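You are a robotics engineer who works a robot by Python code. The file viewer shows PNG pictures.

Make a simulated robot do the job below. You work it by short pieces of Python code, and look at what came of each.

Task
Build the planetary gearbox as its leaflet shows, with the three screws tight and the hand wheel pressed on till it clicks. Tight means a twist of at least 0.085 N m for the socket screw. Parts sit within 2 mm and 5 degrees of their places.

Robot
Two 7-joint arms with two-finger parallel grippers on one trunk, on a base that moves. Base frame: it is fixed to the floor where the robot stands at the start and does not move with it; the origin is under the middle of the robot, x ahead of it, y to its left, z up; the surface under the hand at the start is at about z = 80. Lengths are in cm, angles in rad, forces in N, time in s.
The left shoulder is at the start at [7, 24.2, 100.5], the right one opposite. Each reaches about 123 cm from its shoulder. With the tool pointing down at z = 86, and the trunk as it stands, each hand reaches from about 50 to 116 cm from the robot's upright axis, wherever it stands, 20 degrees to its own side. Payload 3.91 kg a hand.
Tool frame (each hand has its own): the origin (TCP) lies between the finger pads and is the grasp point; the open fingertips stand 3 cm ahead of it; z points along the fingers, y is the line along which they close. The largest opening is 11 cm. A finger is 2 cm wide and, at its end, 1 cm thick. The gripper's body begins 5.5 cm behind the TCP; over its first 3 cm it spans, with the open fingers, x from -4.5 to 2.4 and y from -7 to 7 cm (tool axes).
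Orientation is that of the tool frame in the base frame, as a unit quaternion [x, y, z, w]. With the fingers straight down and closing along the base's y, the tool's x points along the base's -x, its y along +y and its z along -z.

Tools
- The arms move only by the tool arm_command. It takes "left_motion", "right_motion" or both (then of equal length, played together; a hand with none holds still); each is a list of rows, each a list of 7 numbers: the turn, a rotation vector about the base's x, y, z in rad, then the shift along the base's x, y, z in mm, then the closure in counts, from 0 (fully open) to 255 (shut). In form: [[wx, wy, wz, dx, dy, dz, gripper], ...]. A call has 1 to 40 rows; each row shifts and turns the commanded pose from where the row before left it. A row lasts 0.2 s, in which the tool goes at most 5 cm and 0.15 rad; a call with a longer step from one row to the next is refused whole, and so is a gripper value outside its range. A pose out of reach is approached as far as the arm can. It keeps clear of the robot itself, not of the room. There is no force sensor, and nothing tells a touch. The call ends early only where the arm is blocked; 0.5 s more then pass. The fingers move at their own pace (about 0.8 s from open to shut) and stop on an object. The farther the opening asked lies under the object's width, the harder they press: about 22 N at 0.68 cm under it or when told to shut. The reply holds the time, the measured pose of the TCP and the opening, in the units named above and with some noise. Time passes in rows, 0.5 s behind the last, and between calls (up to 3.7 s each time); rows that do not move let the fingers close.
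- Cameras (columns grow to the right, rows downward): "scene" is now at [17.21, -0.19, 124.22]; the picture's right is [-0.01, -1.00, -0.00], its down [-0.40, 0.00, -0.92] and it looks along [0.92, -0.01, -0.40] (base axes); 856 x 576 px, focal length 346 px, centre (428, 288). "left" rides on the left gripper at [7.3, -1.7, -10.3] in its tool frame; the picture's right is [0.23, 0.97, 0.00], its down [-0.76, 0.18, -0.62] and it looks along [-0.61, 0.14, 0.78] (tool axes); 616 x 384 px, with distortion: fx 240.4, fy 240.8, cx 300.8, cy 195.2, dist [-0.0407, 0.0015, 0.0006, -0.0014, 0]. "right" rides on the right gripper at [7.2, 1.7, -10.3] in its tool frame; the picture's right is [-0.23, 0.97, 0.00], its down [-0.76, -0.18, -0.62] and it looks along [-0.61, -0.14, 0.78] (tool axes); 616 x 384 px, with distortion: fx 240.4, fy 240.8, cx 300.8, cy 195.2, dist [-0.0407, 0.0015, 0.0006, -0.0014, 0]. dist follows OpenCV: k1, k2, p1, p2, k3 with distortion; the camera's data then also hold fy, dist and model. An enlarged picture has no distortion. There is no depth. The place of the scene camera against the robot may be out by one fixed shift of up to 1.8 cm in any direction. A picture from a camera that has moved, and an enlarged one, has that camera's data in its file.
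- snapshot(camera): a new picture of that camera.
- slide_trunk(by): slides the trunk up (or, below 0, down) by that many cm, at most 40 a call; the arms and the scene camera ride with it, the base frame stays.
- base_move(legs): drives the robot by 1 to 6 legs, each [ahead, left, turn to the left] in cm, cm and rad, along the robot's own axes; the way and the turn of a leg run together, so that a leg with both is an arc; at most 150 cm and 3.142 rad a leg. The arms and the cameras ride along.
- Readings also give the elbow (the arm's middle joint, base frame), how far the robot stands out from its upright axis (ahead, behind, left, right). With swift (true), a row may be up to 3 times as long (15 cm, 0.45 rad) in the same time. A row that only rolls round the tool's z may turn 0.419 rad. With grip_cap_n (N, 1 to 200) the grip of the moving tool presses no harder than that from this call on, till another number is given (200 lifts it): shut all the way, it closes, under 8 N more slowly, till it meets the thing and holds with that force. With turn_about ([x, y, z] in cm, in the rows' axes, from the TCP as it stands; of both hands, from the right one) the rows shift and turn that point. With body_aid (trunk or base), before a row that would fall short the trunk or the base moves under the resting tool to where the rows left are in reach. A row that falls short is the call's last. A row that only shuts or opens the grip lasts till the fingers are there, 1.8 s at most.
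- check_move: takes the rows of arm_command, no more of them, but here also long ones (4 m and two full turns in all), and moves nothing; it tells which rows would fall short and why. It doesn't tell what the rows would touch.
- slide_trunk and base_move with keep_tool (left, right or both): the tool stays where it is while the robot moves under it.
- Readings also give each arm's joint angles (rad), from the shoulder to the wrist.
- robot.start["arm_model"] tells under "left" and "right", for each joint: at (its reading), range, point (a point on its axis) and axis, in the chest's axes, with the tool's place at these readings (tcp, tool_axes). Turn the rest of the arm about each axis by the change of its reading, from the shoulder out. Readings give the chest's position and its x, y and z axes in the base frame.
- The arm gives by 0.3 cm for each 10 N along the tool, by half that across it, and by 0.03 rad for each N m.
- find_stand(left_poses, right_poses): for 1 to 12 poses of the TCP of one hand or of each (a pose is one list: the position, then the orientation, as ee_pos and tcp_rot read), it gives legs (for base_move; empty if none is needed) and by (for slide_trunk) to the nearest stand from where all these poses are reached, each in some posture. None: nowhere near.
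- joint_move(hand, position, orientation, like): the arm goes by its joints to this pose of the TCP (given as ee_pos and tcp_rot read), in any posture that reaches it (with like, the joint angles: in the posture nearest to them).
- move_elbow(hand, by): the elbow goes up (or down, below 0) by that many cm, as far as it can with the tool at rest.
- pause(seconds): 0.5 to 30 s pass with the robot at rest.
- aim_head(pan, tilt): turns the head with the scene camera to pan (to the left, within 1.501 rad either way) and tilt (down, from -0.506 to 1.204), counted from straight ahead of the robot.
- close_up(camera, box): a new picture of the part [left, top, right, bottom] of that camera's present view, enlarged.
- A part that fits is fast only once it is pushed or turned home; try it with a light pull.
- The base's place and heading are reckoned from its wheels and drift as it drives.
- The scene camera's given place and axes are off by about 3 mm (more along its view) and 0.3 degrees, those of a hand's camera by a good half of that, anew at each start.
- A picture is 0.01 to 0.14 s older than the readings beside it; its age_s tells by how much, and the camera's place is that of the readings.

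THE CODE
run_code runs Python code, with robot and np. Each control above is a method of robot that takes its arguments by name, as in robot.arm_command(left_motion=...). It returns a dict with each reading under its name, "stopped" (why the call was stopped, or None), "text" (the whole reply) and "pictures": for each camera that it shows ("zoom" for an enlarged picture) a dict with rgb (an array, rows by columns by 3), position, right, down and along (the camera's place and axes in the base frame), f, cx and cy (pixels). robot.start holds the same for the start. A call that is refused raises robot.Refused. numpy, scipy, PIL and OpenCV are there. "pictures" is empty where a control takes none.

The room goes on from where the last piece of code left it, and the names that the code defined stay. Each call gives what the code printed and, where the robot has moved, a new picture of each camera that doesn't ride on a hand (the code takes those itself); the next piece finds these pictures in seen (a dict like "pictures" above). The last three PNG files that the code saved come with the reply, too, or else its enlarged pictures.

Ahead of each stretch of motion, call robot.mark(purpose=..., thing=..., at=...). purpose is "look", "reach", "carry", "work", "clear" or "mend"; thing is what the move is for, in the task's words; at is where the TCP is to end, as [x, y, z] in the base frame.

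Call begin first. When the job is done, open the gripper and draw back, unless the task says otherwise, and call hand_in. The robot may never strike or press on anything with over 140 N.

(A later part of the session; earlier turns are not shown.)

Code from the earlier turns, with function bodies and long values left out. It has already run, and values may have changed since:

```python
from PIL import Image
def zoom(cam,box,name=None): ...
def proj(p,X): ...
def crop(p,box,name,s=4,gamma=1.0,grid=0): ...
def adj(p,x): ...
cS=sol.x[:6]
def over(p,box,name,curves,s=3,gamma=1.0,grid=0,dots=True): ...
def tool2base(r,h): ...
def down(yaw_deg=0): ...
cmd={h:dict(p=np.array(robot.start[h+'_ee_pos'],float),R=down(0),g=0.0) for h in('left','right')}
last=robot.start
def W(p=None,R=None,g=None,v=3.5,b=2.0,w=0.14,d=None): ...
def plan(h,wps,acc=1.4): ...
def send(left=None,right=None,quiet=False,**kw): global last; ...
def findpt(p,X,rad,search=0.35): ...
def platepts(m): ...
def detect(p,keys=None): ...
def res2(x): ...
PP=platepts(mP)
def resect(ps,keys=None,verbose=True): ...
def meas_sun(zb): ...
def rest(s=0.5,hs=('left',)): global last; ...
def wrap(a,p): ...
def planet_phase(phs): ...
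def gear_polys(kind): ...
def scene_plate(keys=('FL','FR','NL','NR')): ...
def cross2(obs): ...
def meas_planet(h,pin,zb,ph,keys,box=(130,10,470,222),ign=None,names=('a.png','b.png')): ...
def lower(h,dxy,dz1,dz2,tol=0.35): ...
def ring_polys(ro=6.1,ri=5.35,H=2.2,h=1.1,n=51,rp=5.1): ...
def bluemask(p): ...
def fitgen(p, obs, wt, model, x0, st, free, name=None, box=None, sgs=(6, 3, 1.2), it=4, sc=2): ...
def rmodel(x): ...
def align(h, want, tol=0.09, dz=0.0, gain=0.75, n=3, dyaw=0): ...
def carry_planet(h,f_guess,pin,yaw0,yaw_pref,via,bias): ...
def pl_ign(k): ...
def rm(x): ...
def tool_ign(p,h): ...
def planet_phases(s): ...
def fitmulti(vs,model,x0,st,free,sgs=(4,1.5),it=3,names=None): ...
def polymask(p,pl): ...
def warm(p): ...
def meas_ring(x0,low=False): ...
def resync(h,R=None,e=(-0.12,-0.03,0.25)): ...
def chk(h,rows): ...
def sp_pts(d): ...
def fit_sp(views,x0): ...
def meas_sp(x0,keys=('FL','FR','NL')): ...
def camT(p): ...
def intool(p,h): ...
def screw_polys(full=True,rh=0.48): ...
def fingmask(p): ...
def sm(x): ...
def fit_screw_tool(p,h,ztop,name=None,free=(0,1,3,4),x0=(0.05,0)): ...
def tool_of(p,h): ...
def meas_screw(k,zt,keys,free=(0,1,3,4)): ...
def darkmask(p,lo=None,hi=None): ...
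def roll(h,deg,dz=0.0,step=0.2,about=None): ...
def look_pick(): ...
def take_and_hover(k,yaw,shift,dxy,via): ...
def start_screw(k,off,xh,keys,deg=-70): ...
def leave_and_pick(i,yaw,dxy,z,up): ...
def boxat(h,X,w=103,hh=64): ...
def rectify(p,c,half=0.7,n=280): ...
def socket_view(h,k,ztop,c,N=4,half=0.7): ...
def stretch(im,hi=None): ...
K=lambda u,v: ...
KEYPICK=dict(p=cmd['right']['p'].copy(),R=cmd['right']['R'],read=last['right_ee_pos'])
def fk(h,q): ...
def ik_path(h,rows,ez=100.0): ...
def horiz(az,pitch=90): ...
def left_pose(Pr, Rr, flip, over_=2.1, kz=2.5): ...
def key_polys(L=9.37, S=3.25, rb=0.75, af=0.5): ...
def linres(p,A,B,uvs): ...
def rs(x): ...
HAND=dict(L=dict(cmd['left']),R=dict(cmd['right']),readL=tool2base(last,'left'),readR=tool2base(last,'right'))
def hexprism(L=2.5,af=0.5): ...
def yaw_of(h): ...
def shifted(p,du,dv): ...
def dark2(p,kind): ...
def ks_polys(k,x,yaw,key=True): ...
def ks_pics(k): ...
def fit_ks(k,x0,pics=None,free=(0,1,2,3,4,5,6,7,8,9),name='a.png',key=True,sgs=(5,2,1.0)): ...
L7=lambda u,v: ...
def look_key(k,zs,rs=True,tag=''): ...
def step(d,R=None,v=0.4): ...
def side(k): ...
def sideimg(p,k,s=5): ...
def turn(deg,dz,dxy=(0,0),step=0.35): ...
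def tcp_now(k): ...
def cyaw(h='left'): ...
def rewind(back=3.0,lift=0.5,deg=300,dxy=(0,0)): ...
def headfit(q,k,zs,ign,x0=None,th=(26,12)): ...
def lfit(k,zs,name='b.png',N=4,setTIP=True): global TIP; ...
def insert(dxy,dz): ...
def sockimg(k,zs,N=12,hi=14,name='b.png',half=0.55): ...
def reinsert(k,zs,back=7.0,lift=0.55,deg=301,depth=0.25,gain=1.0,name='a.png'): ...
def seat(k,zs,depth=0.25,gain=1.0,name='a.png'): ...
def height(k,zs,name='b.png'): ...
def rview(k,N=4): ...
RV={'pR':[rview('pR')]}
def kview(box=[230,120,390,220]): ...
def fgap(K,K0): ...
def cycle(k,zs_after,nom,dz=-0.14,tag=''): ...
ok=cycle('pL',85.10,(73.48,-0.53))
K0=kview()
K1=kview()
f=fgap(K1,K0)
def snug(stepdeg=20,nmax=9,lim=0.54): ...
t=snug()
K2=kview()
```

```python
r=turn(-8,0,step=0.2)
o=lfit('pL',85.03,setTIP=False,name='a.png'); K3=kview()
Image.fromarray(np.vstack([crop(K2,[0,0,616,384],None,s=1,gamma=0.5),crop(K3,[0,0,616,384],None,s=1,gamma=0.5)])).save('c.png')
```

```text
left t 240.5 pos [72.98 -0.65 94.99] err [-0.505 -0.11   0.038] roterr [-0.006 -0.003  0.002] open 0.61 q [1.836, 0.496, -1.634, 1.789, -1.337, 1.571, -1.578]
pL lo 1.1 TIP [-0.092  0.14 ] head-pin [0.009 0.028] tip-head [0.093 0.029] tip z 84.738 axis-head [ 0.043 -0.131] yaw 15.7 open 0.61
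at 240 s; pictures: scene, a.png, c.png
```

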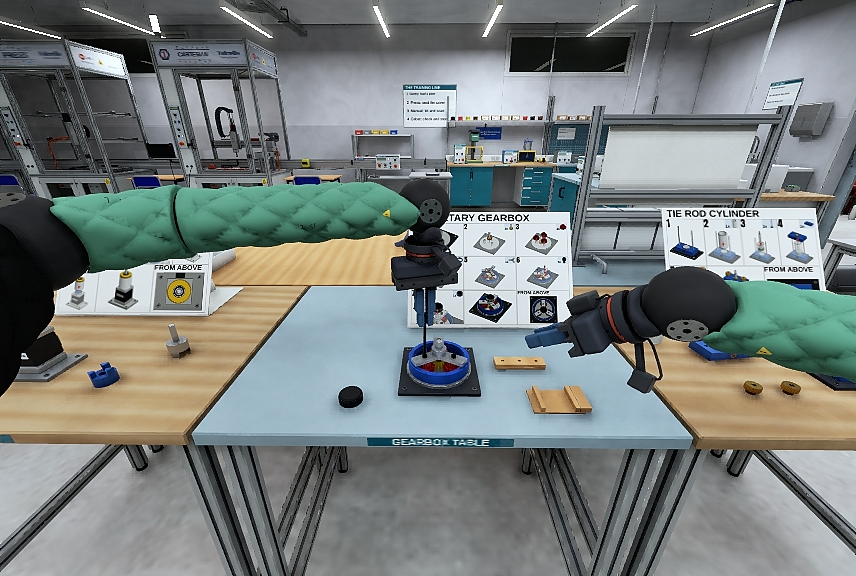

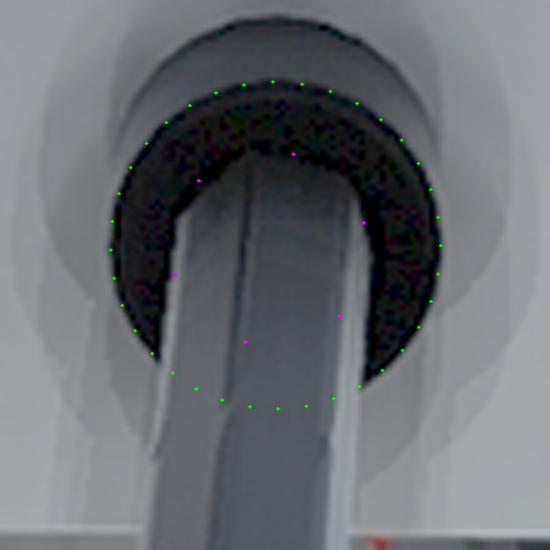

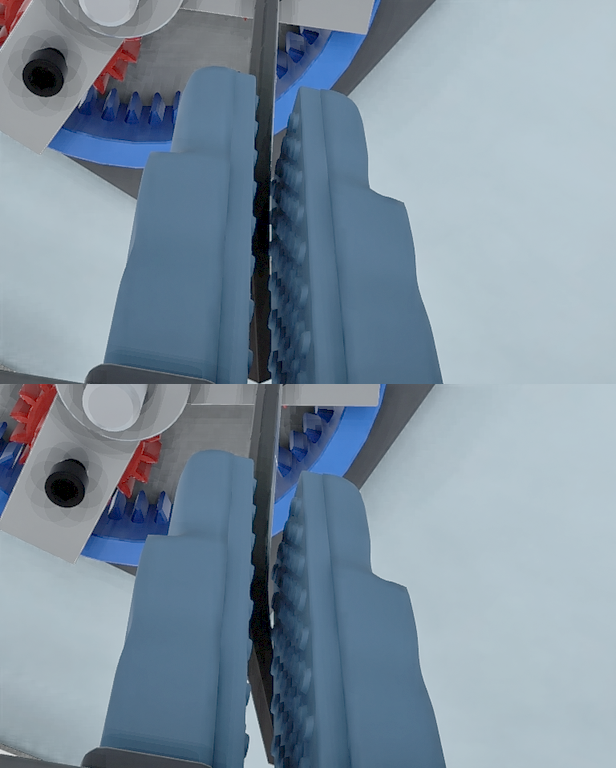

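```python
Pt,Rt=tool2base(last,'left')
X=Pt+Rt.apply([-0.8,0,1.5])
pr=zoom('right',boxat('right',X,w=150,hh=94)); ps=zoom('scene',boxat('scene',X,w=142,hh=95))
crop(pr,[0,0,616,384],'a.png',s=2,gamma=0.6); 
u,v=proj(ps,X)[0].astype(int); crop(ps,[u-120,v-130,u+120,v+130],'b.png',s=3,gamma=0.6)
k=zoom('left',[230,150,390,250]); crop(k,[100,0,500,384],'c.png',s=2,gamma=0.5);
```

```text
at 240 s; pictures: a.png, b.png, c.png
```

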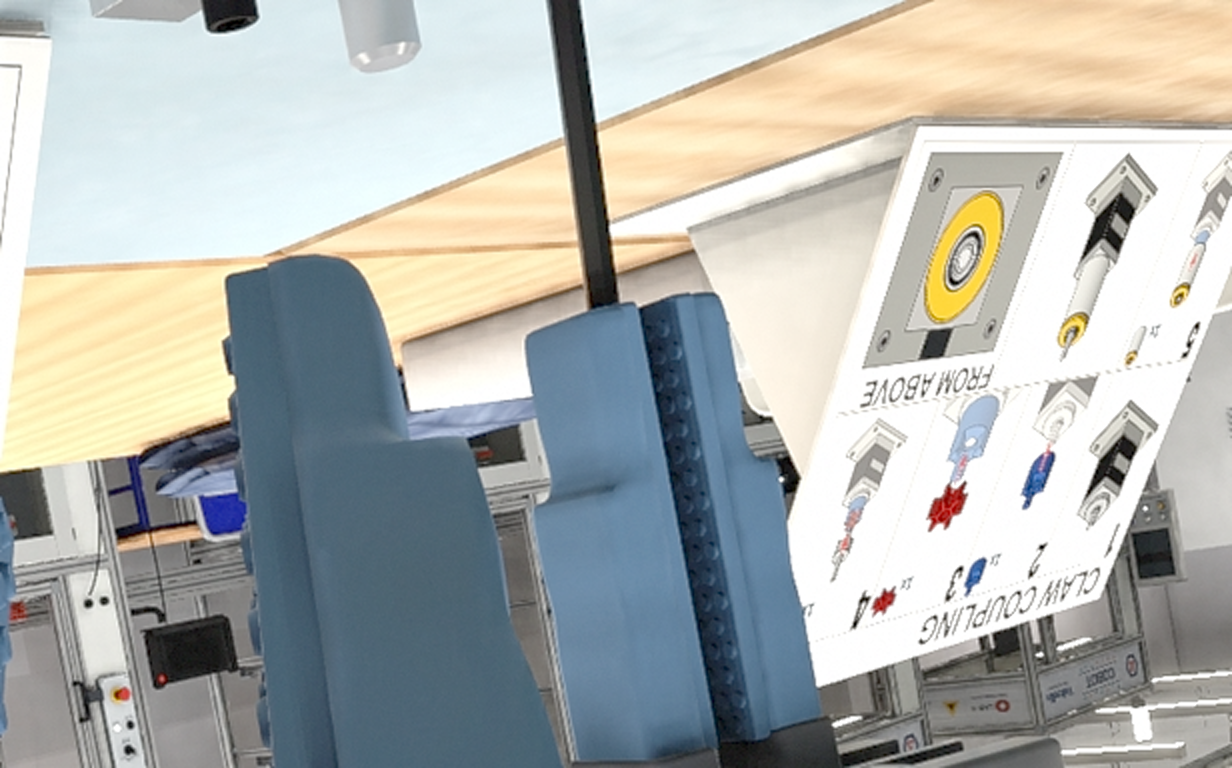

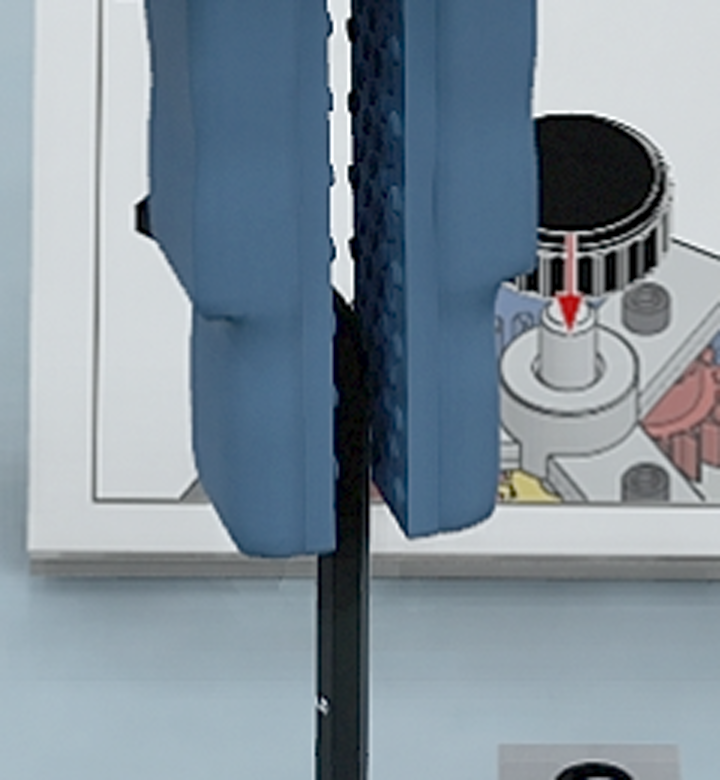

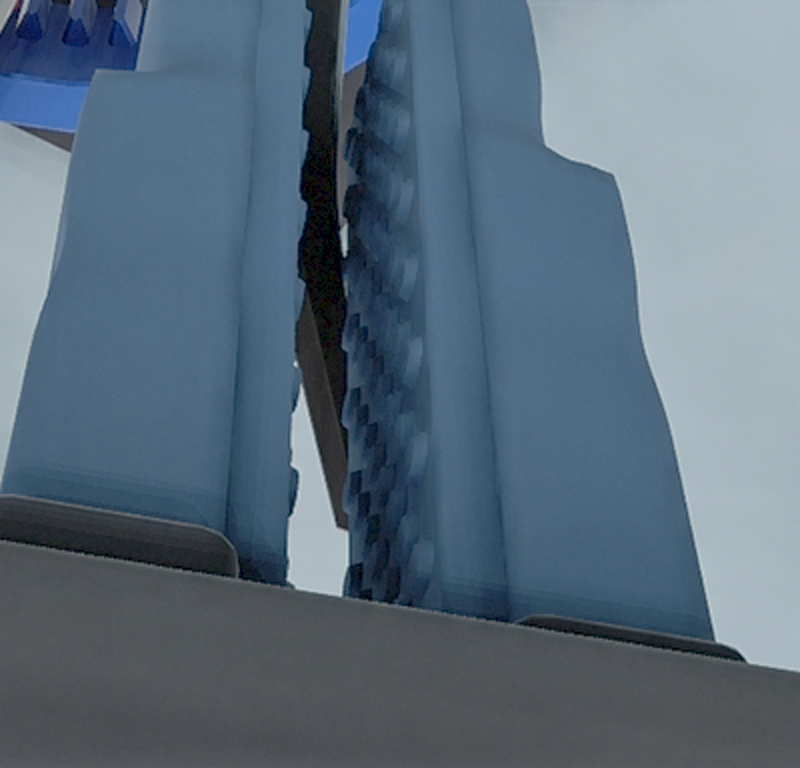

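```python
r=turn(28,0.0,step=0.2)
if last['left_opening']<0.49:
    p0=cmd['left']['p'].copy(); tg=np.array([PP['pF'][0]+0.59,PP['pF'][1]+0.08,95.92]); u=(tg-p0)*[1,1,0]; u/=np.linalg.norm(u)
    robot.mark(purpose='reach',thing='screw',at=[77.8,-3.6,95.9])
    a=p0+u*0.6; a[2]=96.45; b=tg-u*0.6; b[2]=96.45
    wps=[W(p=p0+[0,0,0.8],v=0.4,b=0.2),W(p=a,R=down(80),b=0.4,w=0.145),W(p=b,R=down(228),b=0.4,w=0.145),W(p=tg,R=down(264),w=0.145)]
    rows=plan('left',wps); print(len(rows))
    if chk('left',rows):
        send(left=rows); TIP=np.array([0.0,-0.02,10.33]); o=lfit('pF',85.41,name='a.png'); q=sockimg('pF',85.41)
```

```text
left t 241.5 pos [73.01 -0.58 94.98] err [-0.475 -0.04   0.028] roterr [0.002 0.001 0.002] open 0.43 q [1.864, 0.49, -1.67, 1.787, -1.316, 1.552, -1.1]
29
left t 247.7 pos [77.99 -3.5  95.9 ] err [-0.406 -0.012 -0.02 ] roterr [-0.    -0.006 -0.   ] open 0.43 q [2.169, 0.314, -2.094, 1.637, -1.011, 1.262, 2.55]
pF lo 1.1 TIP [ 0.077 -0.04 ] head-pin [ 0.036 -0.006] tip-head [0.065 0.115] tip z 85.546 axis-head [0.098 0.034] yaw -96.0 open 0.43
at 248 s; pictures: scene, a.png, b.png
```

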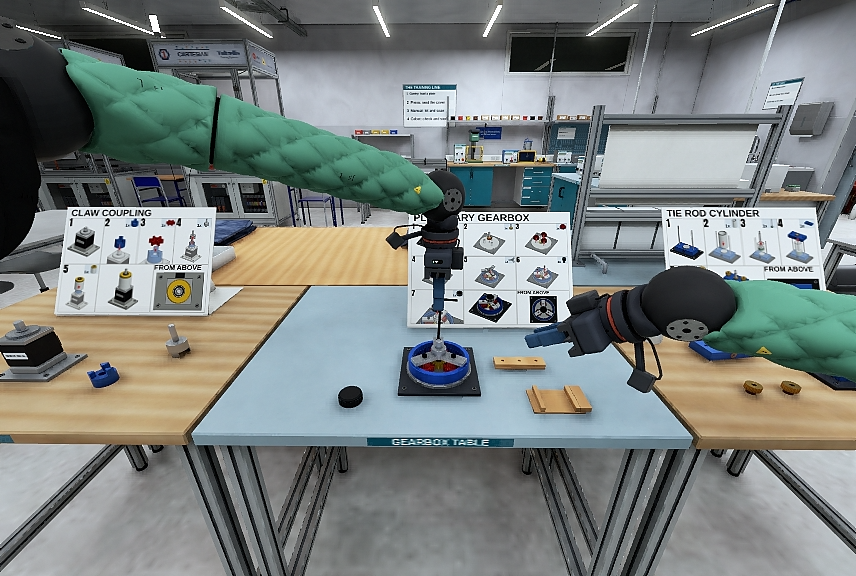

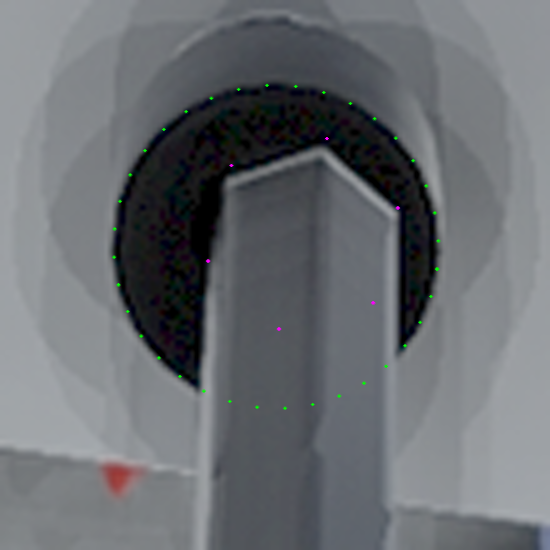

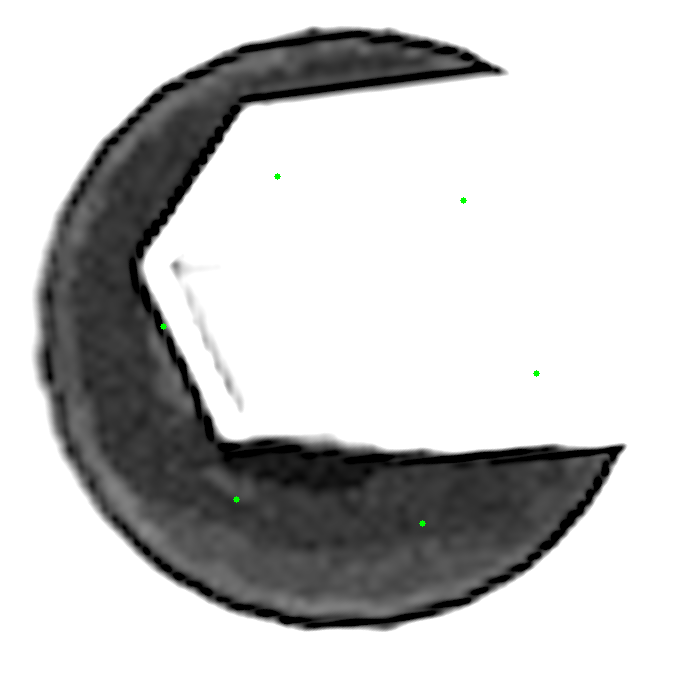

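```python
RV['pF']=[rview('pF')]
robot.mark(purpose='work',thing='screw',at=[77.8,-3.6,95.4])
ok=seat('pF',85.41,depth=0.25,gain=0.9); print(ok)
RV['pF'].append(rview('pF')); Image.fromarray(np.hstack([v[0] for v in RV['pF'][-2:]])).save('b.png')
```

```text
pF lo 1.3 TIP [ 0.077 -0.04 ] head-pin [ 0.037 -0.008] tip-head [0.065 0.116] tip z 85.545 axis-head [0.097 0.036] yaw -96.0 open 0.43
left t 248.7 pos [77.91 -3.49 95.34] err [-0.43   0.08  -0.135] roterr [ 0.003 -0.003 -0.003] open 0.43 q [2.166, 0.312, -2.094, 1.637, -1.012, 1.26, 2.55]
pF lo 1.1 TIP [-0.024 -0.028] head-pin [ 0.021 -0.026] tip-head [ 0.011 -0.066] tip z 85.195 axis-head [ 0.041 -0.046] yaw -96.2 open 0.43
depth 0.215 cmd [78.34  -3.57  95.475] -96.0
True
at 249 s; pictures: scene, a.png, b.png
```

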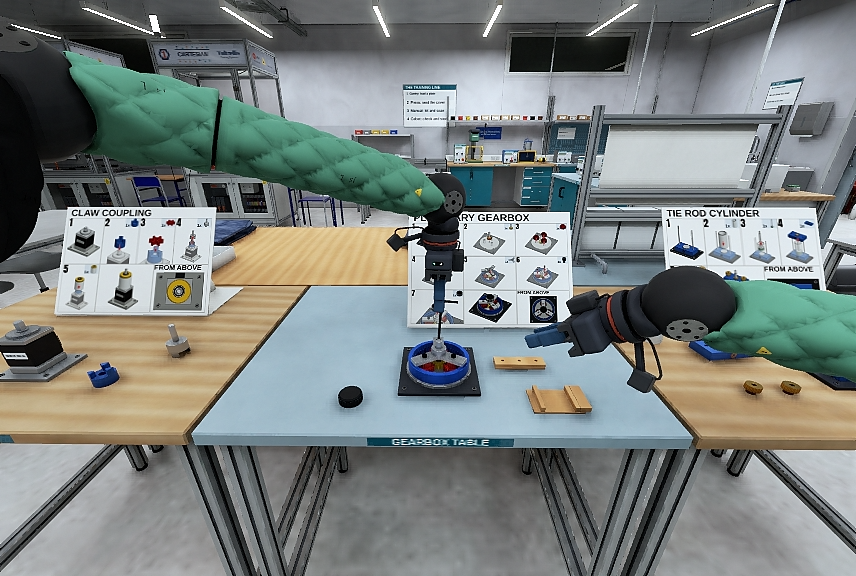

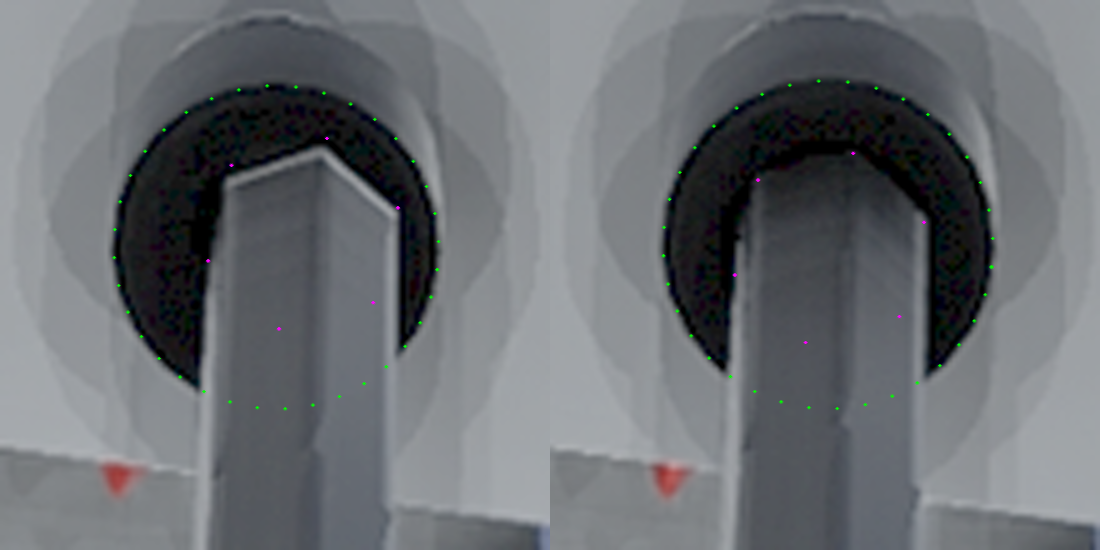

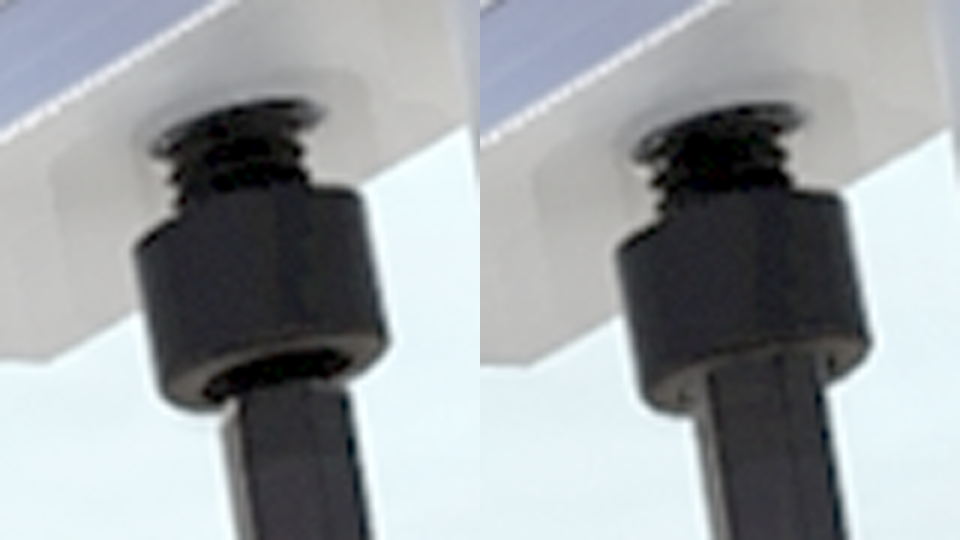

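```python
ok=cycle('pF',85.325,(78.32,-3.53),dz=-0.2,tag='1'); print(ok)
if ok: ok=cycle('pF',85.24,(78.32,-3.53),tag='2'); print(ok)
Image.fromarray(np.hstack([v[0] for v in RV['pF'][-3:]])).save('b.png')
```

```text
left t 252.7 pos [77.84 -3.48 95.34] err [-0.48   0.05   0.065] roterr [ 0.007 -0.004 -0.005] open 0.43 q [1.765, 0.408, -1.553, 1.639, -1.401, 1.653, -2.96]
axis at tip level - pin [0.035 0.006] z 85.102 n 2
left t 257.1 pos [77.79 -3.51 95.99] err [-0.53   0.02   0.095] roterr [-0.001  0.002  0.001] open 0.43 q [2.142, 0.328, -2.054, 1.635, -1.035, 1.292, 2.295]
pF lo 1.2 TIP [ 0.074 -0.021] head-pin [ 0.018 -0.019] tip-head [-0.058  0.059] tip z 85.689 axis-head [-0.066 -0.017] yaw -111.3 open 0.43
left t 258.1 pos [77.94 -3.67 95.3 ] err [-0.437 -0.109  0.099] roterr [ 0.001 -0.002 -0.002] open 0.43 q [2.136, 0.325, -2.058, 1.637, -1.044, 1.285, 2.299]
pF lo 1.1 TIP [ 0.033 -0.008] head-pin [ 0.019 -0.011] tip-head [-0.014 -0.074] tip z 85.075 axis-head [-0.018 -0.108] yaw -111.5 open 0.43
depth 0.250 cmd [78.377 -3.561 95.201] -111.40000000000003
True
left t 261.9 pos [77.89 -3.54 95.19] err [-0.43  -0.01   0.129] roterr [-0.005 -0.001 -0.002] open 0.43 q [1.772, 0.415, -1.562, 1.639, -1.388, 1.637, -2.965]
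axis at tip level - pin [0.071 0.021] z 84.921 n 2
left t 266.1 pos [77.84 -3.5  95.65] err [-0.48   0.03  -0.031] roterr [ 0.002  0.004 -0.002] open 0.43 q [2.136, 0.328, -2.053, 1.635, -1.04, 1.292, 2.297]
pF lo 1.1 TIP [ 0.043 -0.053] head-pin [ 0.019 -0.012] tip-head [-0.101  0.006] tip z 85.313 axis-head [-0.068 -0.053] yaw -111.5 open 0.43
left t 267.3 pos [78.07 -3.71 95.37] err [-0.344 -0.195  0.092] roterr [ 0.002  0.004 -0.006] open 0.43 q [2.133, 0.328, -2.054, 1.634, -1.044, 1.292, 2.293]
pF lo 1.2 TIP [-0.042 -0.035] head-pin [ 0.025 -0.02 ] tip-head [-0.009 -0.05 ] tip z 85.047 axis-head [ 0.039 -0.023] yaw -111.8 open 0.43
depth 0.193 cmd [78.414 -3.515 95.278] -111.40000000000008
True
at 267 s; pictures: scene, a1.png, a2.png, b.png
```

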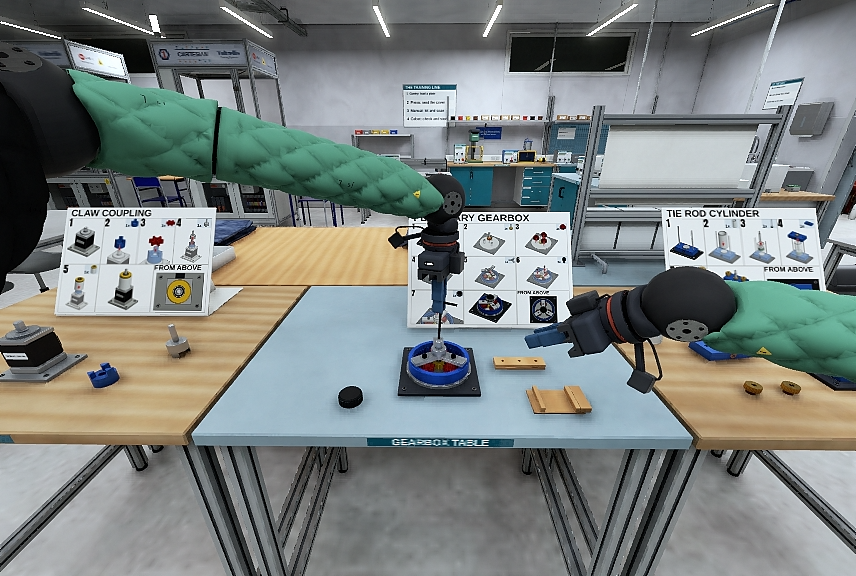

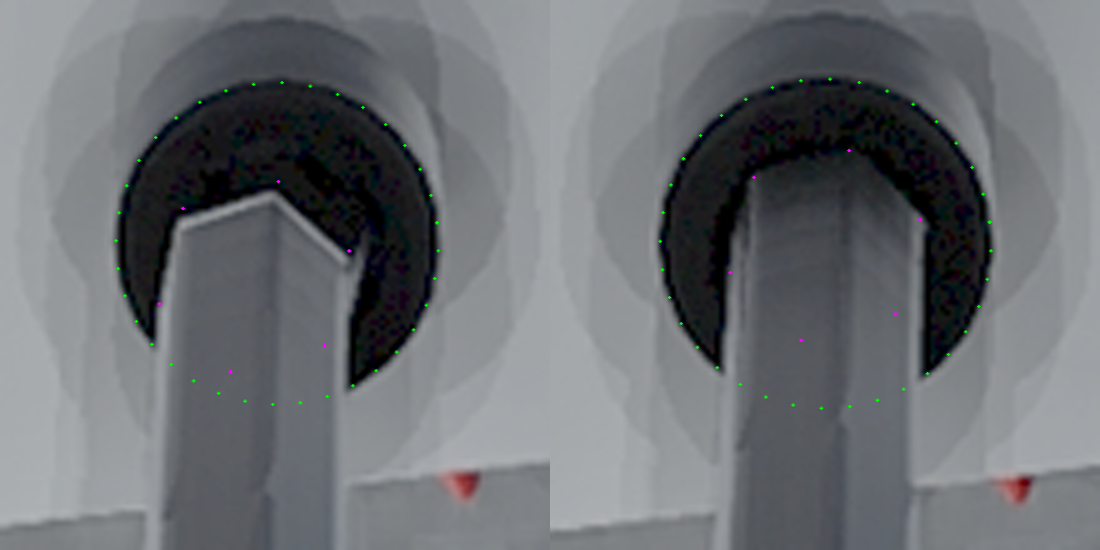

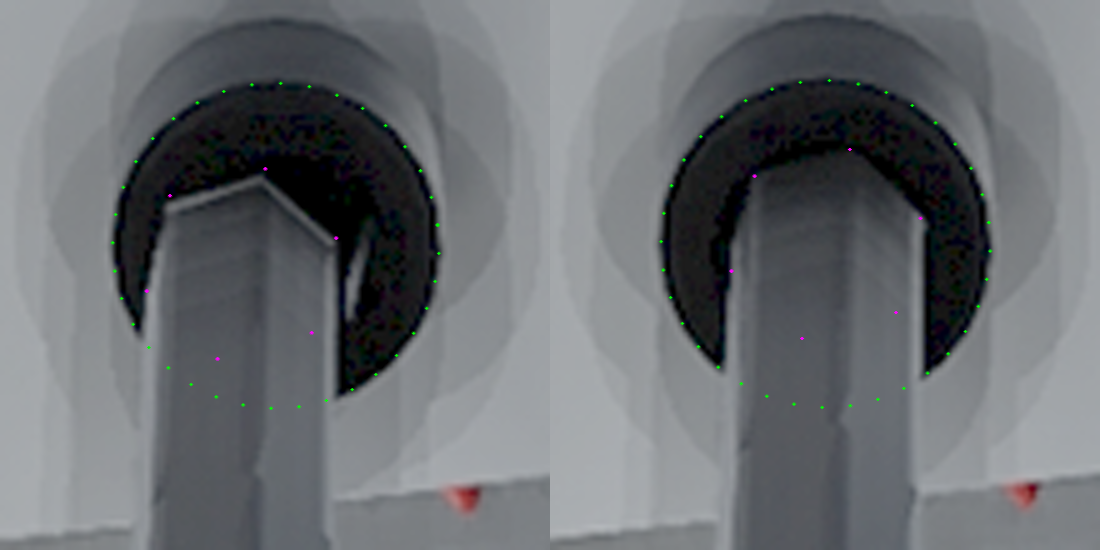

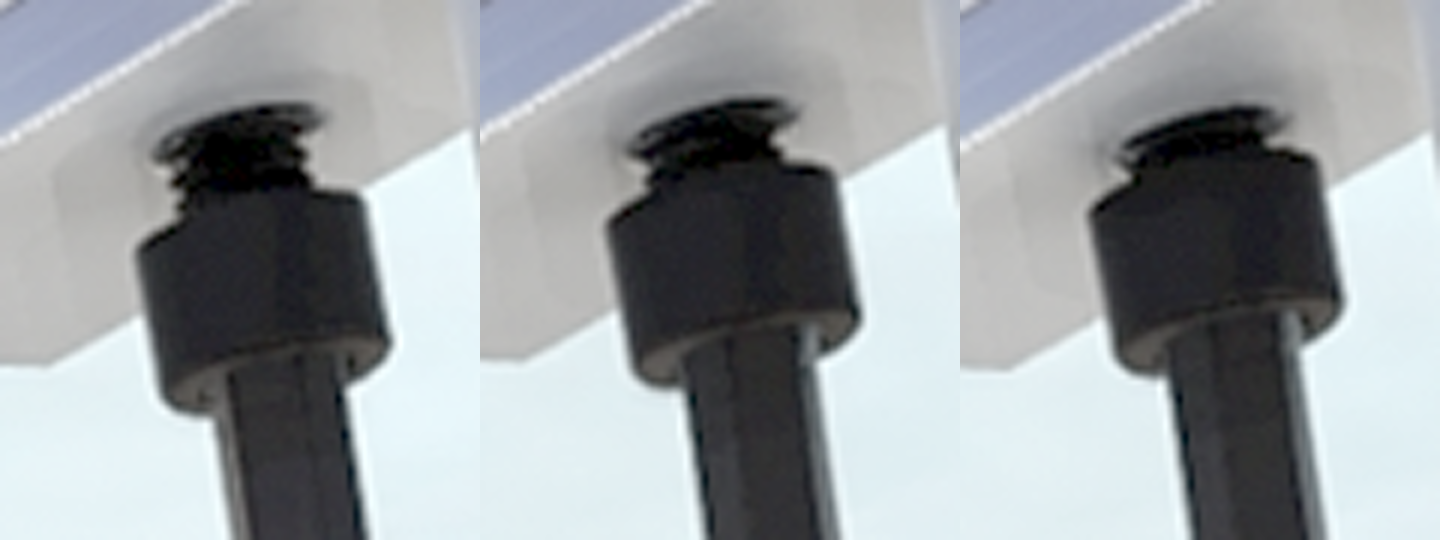

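```python
ok=cycle('pF',85.16,(78.35,-3.53),dz=-0.24,tag='1'); print(ok)
if ok: ok=cycle('pF',85.08,(78.35,-3.53),dz=94.96-cmd['left']['p'][2],tag='2'); print(ok)
Image.fromarray(np.hstack([v[0] for v in RV['pF'][-3:]])).save('b.png')
```

```text
left t 271.1 pos [77.91 -3.71 95.21] err [-0.44  -0.18   0.172] roterr [ 0.003  0.001 -0.002] open 0.43 q [1.77, 0.41, -1.564, 1.637, -1.393, 1.642, -2.964]
axis at tip level - pin [ 0.061 -0.081] z 84.914 n 2
left t 275.4 pos [77.82 -3.57 95.73] err [-0.53  -0.04   0.072] roterr [ 0.    -0.    -0.001] open 0.43 q [2.136, 0.33, -2.051, 1.635, -1.042, 1.293, 2.299]
pF lo 1.2 TIP [ 0.14  -0.024] head-pin [ 0.016 -0.009] tip-head [0.005 0.098] tip z 85.505 axis-head [-0.023 -0.041] yaw -111.4 open 0.43
left t 276.6 pos [77.86 -3.53 95.25] err [-0.493  0.063  0.267] roterr [ 0.002  0.001 -0.004] open 0.43 q [2.131, 0.326, -2.053, 1.637, -1.049, 1.288, 2.299]
pF lo 1.2 TIP [ 0.013 -0.02 ] head-pin [ 0.028 -0.006] tip-head [-0.019 -0.102] tip z 84.850 axis-head [-0.005 -0.121] yaw -111.6 open 0.43
depth 0.310 cmd [78.353 -3.593 94.983] -111.40000000000008
True
left t 280.5 pos [77.91 -3.54 95.21] err [-0.44 -0.01  0.25] roterr [ 0.002 -0.001 -0.002] open 0.43 q [1.765, 0.412, -1.562, 1.641, -1.396, 1.641, -2.962]
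axis at tip level - pin [0.066 0.001] z 84.855 n 2
left t 284.7 pos [77.92 -3.51 95.67] err [-0.43  0.02  0.09] roterr [0.005 0.003 0.001] open 0.43 q [2.138, 0.328, -2.056, 1.634, -1.04, 1.293, 2.295]
pF lo 1.1 TIP [ 0.065 -0.037] head-pin [ 0.019 -0.013] tip-head [0.031 0.132] tip z 85.383 axis-head [0.042 0.059] yaw -111.3 open 0.43
left t 285.8 pos [77.97 -3.62 95.11] err [-0.361  0.003  0.163] roterr [ 0.004  0.001 -0.004] open 0.43 q [2.133, 0.326, -2.058, 1.637, -1.045, 1.286, 2.295]
pF lo 1.2 TIP [-0.076 -0.006] head-pin [ 0.022 -0.004] tip-head [-0.015 -0.088] tip z 84.789 axis-head [ 0.019 -0.02 ] yaw -111.6 open 0.43
depth 0.291 cmd [78.331 -3.623 94.947] -111.40000000000008
True
at 286 s; pictures: scene, a1.png, a2.png, b.png
```

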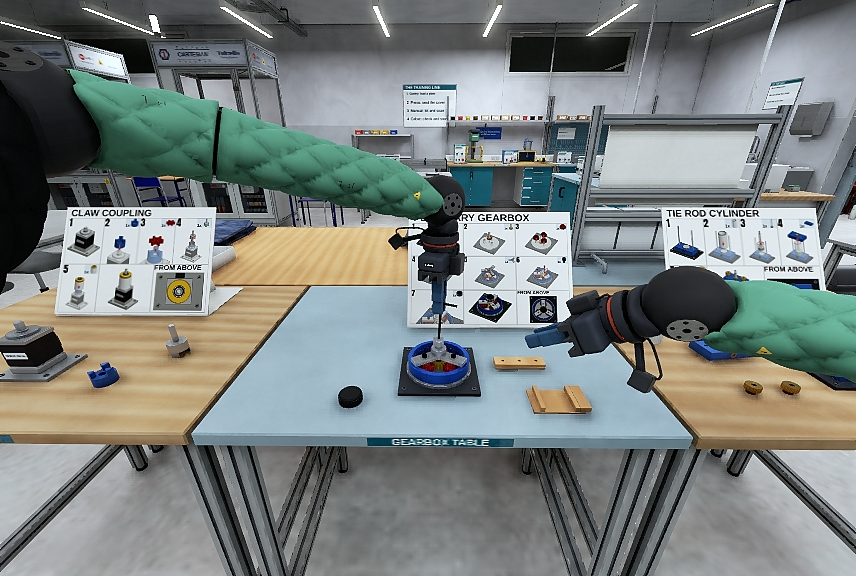

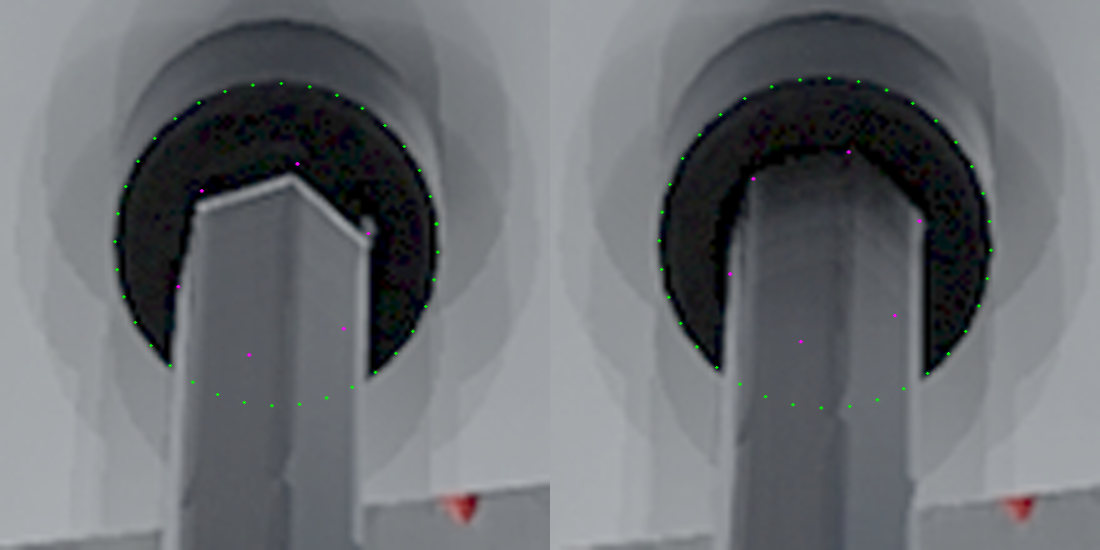

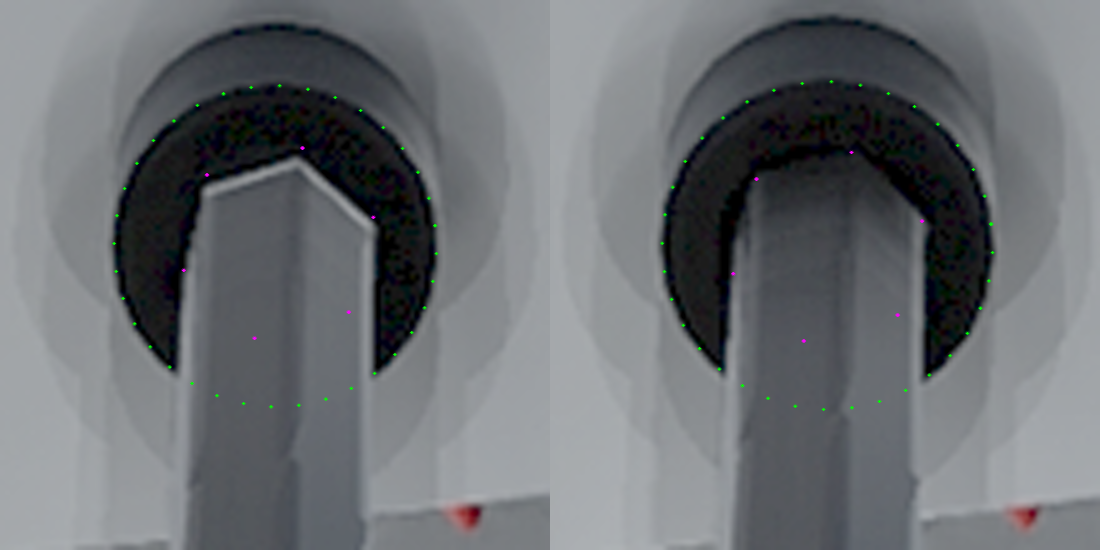

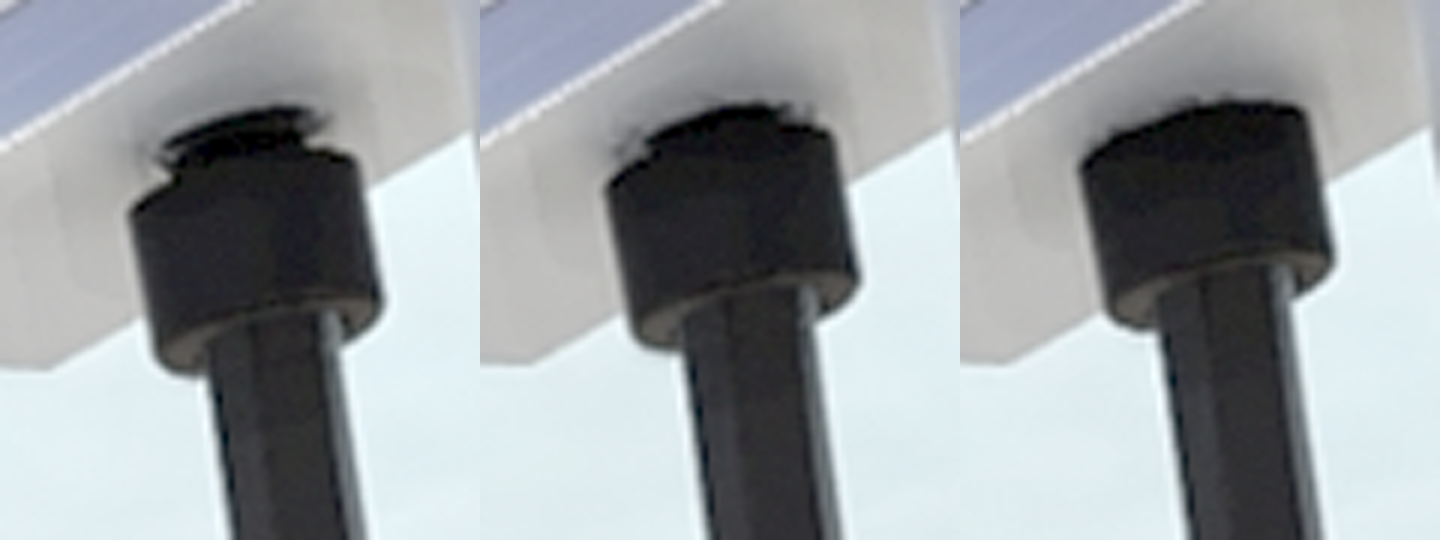

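```python
r=turn(-150,-0.04,dxy=(0.01,0.06))
if last['left_opening']<0.48: t=snug(); print(t)
K2=kview(); RV['pF'].append(rview('pF'))
Image.fromarray(np.hstack([v[0] for v in RV['pF'][-2:]])).save('b.png')
o=lfit('pF',85.03,setTIP=False,name='a.png')
```

```text
left t 288.0 pos [77.96 -3.59 95.06] err [-0.381 -0.027  0.153] roterr [ 0.004  0.002 -0.   ] open 0.43 q [1.911, 0.398, -1.758, 1.635, -1.267, 1.501, -0.222]
yaw 78.6/78.8 open 0.52
True
pF lo 1.0 TIP [-0.137  0.088] head-pin [-0.01   0.009] tip-head [0.018 0.11 ] tip z 84.762 axis-head [ 0.077 -0.042] yaw 78.8 open 0.52
at 289 s; pictures: scene, b.png, a.png
```

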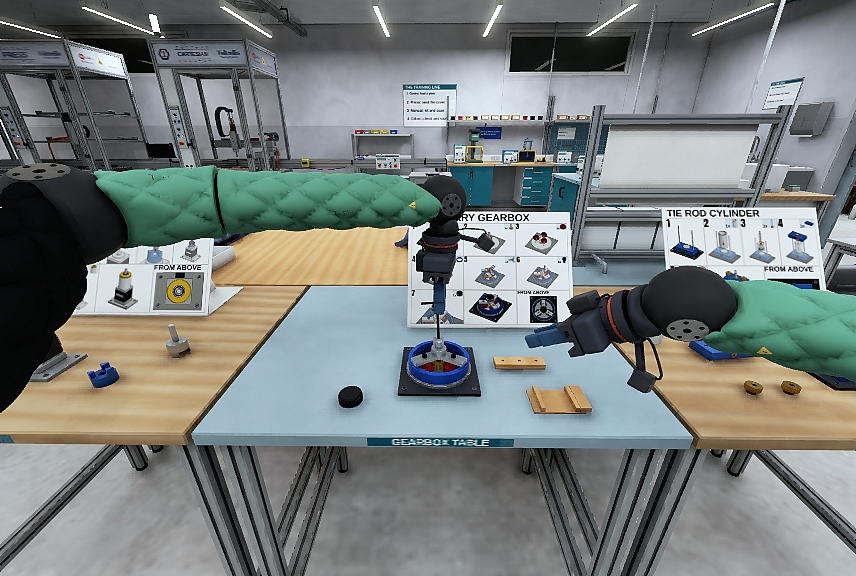

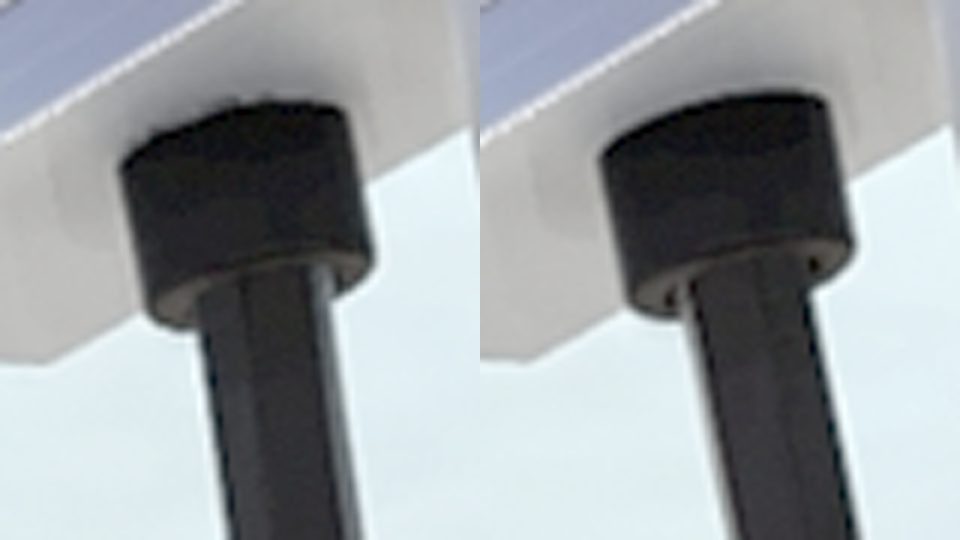

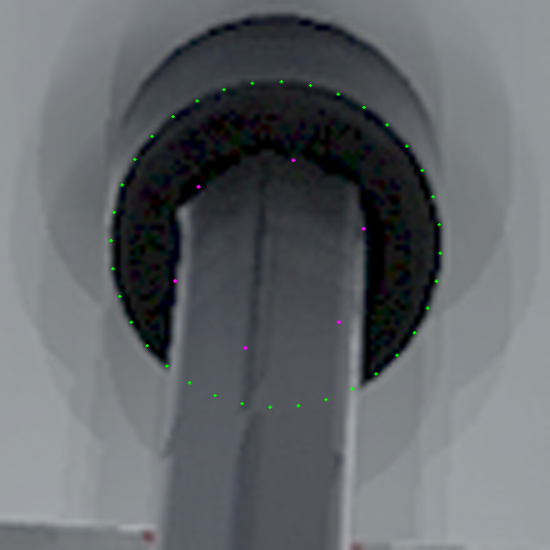

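```python
Pt,Rt=tool2base(last,'left')
X=Pt+Rt.apply([-0.8,0,1.5])
bx=boxat('scene',X,w=142,hh=95); pp=[zoom('scene',bx) for _ in range(4)]; ps=dict(pp[0]); ps['rgb']=np.mean([np.asarray(x['rgb'],float) for x in pp],0); ps=adj(ps,cS)
u,v=proj(ps,X)[0].astype(int)
kp=[Pt+Rt.apply(np.array([[x,0,z] for z in np.linspace(-1,6,15) for x in(-1,0,1)])),Pt+Rt.apply(np.array([[x,0,0.97] for x in np.linspace(-3.25,0,14)]))]
over(ps,[u-120,v-130,u+120,v+130],'b.png',kp,s=4,gamma=0.6)
pr=zoom('right',boxat('right',X,w=150,hh=94)); crop(pr,[0,0,616,384],'a.png',s=2,gamma=0.6);
```

```text
at 289 s; pictures: b.png, a.png
```

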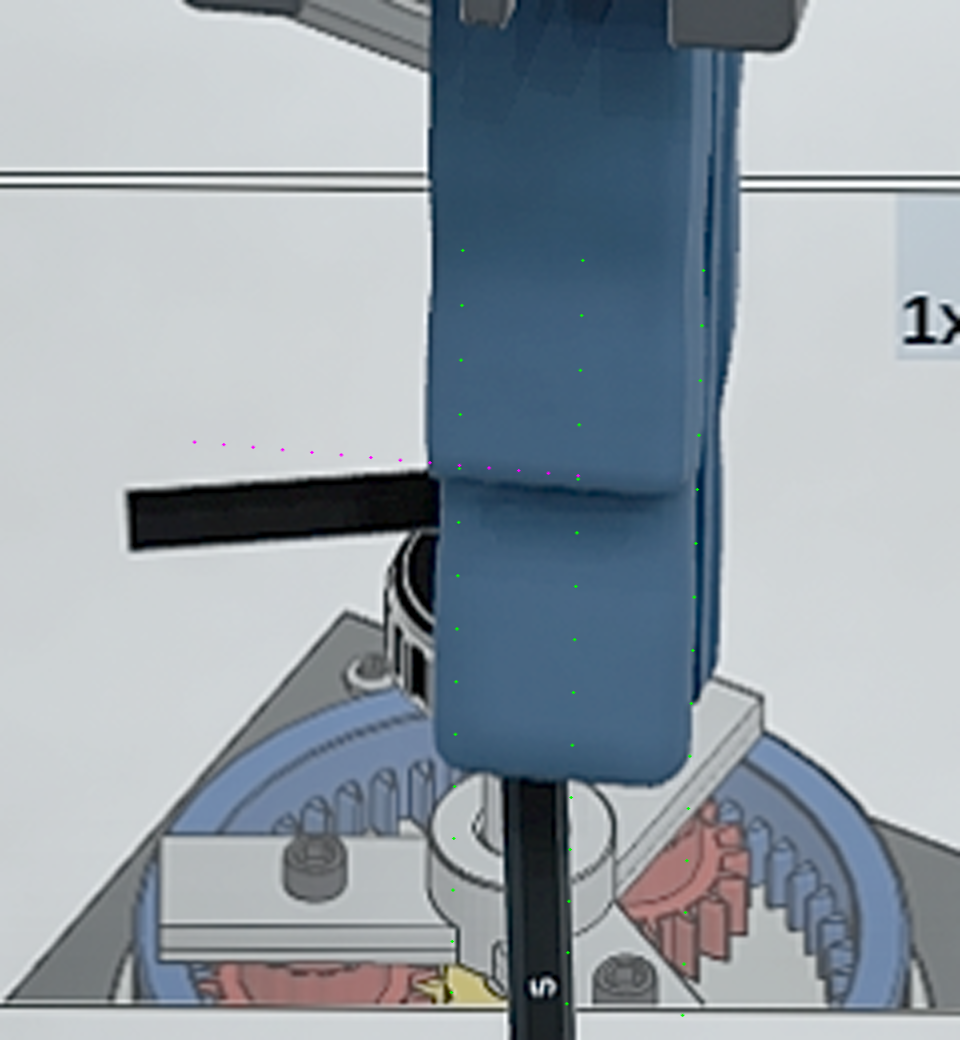

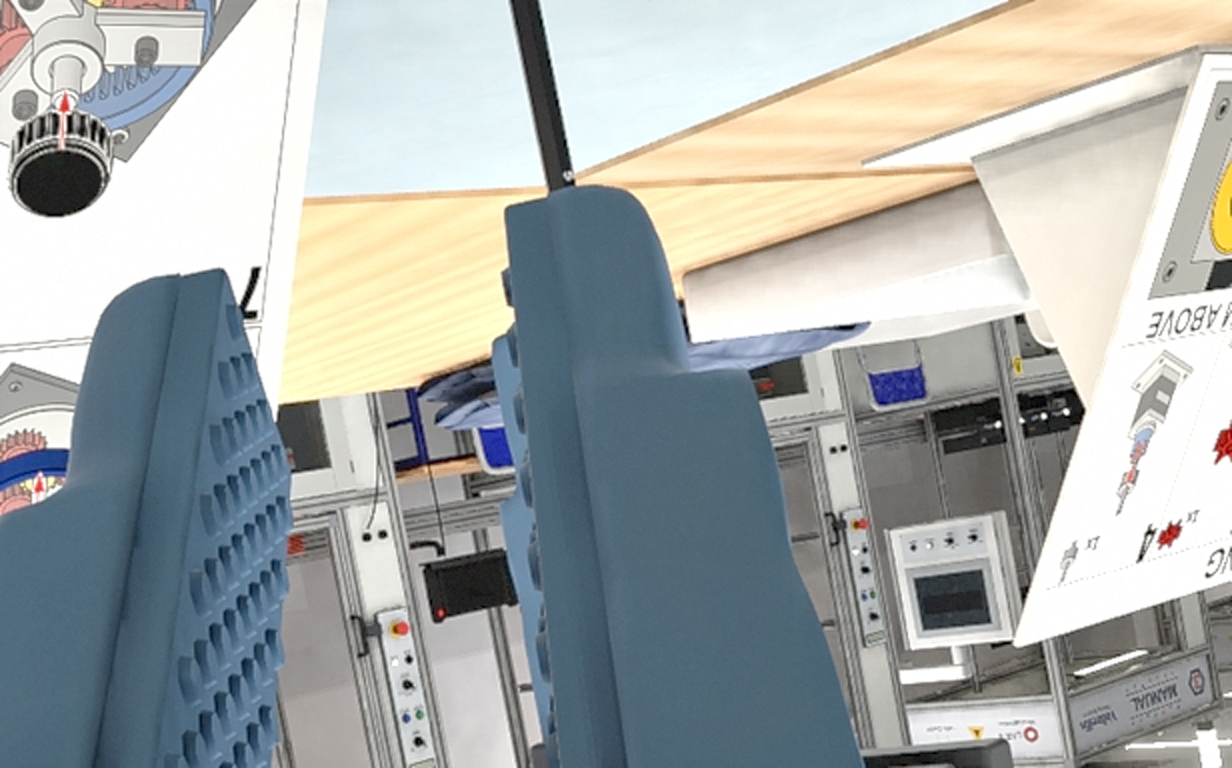

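```python
r=turn(-8,0,step=0.2)
o=lfit('pF',85.03,setTIP=False,name='a.png')
for k in ('L','R'): print(k,HAND[k]['p'],HAND[k]['R'].as_matrix().round(3),HAND[k]['g'])
print({k:(v if k.startswith('read') else None) for k,v in HAND.items()})
print(KEYPICK); print(cmd['right'])
```

```text
left t 289.4 pos [77.97 -3.61 95.06] err [-0.371 -0.047  0.159] roterr [-0.    -0.003  0.   ] open 0.56 q [1.883, 0.403, -1.717, 1.639, -1.295, 1.525, -0.702]
pF lo 1.0 TIP [-0.149  0.077] head-pin [-0.01   0.032] tip-head [0.031 0.093] tip z 84.782 axis-head [ 0.054 -0.073] yaw 70.6 open 0.56
L [ 72.113 -10.174  97.597] [[ 0.707 -0.579 -0.406]
 [-0.707 -0.579 -0.406]
 [-0.     0.574 -0.819]] 255.0
R [ 68. -14.  94.] [[-0.406 -0.707  0.579]
 [-0.406  0.707  0.579]
 [-0.819 -0.    -0.574]] 255.0
{'L': None, 'R': None, 'readL': (array([ 71.59, -10.29,  97.71]), Rotation.from_matrix(array([[ 0.707, -0.576, -0.41 ],
                            [-0.707, -0.58 , -0.404],
                            [-0.006,  0.576, -0.818]]))), 'readR': (array([ 67.77, -13.97,  94.37]), Rotation.from_matrix(array([[-0.407, -0.704,  0.582],
                            [-0.401,  0.71 ,  0.578],
                            [-0.821,  0.002, -0.571]]))), 'hr': None}
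{'p': array([ 64.09, -24.12,  83.75]), 'R': Rotation.from_matrix(array([[ 0.012,  1.   ,  0.   ],
                            [ 1.   , -0.012,  0.   ],
                            [ 0.   ,  0.   , -1.   ]])), 'read': [63.83, -24.01, 83.9]}
{'p': array([ 63. , -20.2,  95.3]), 'R': Rotation.from_matrix(array([[-0.406, -0.707,  0.579],
                            [-0.406,  0.707,  0.579],
                            [-0.819, -0.   , -0.574]])), 'g': 208.63636363636363}
at 289 s; pictures: scene, a.png
```

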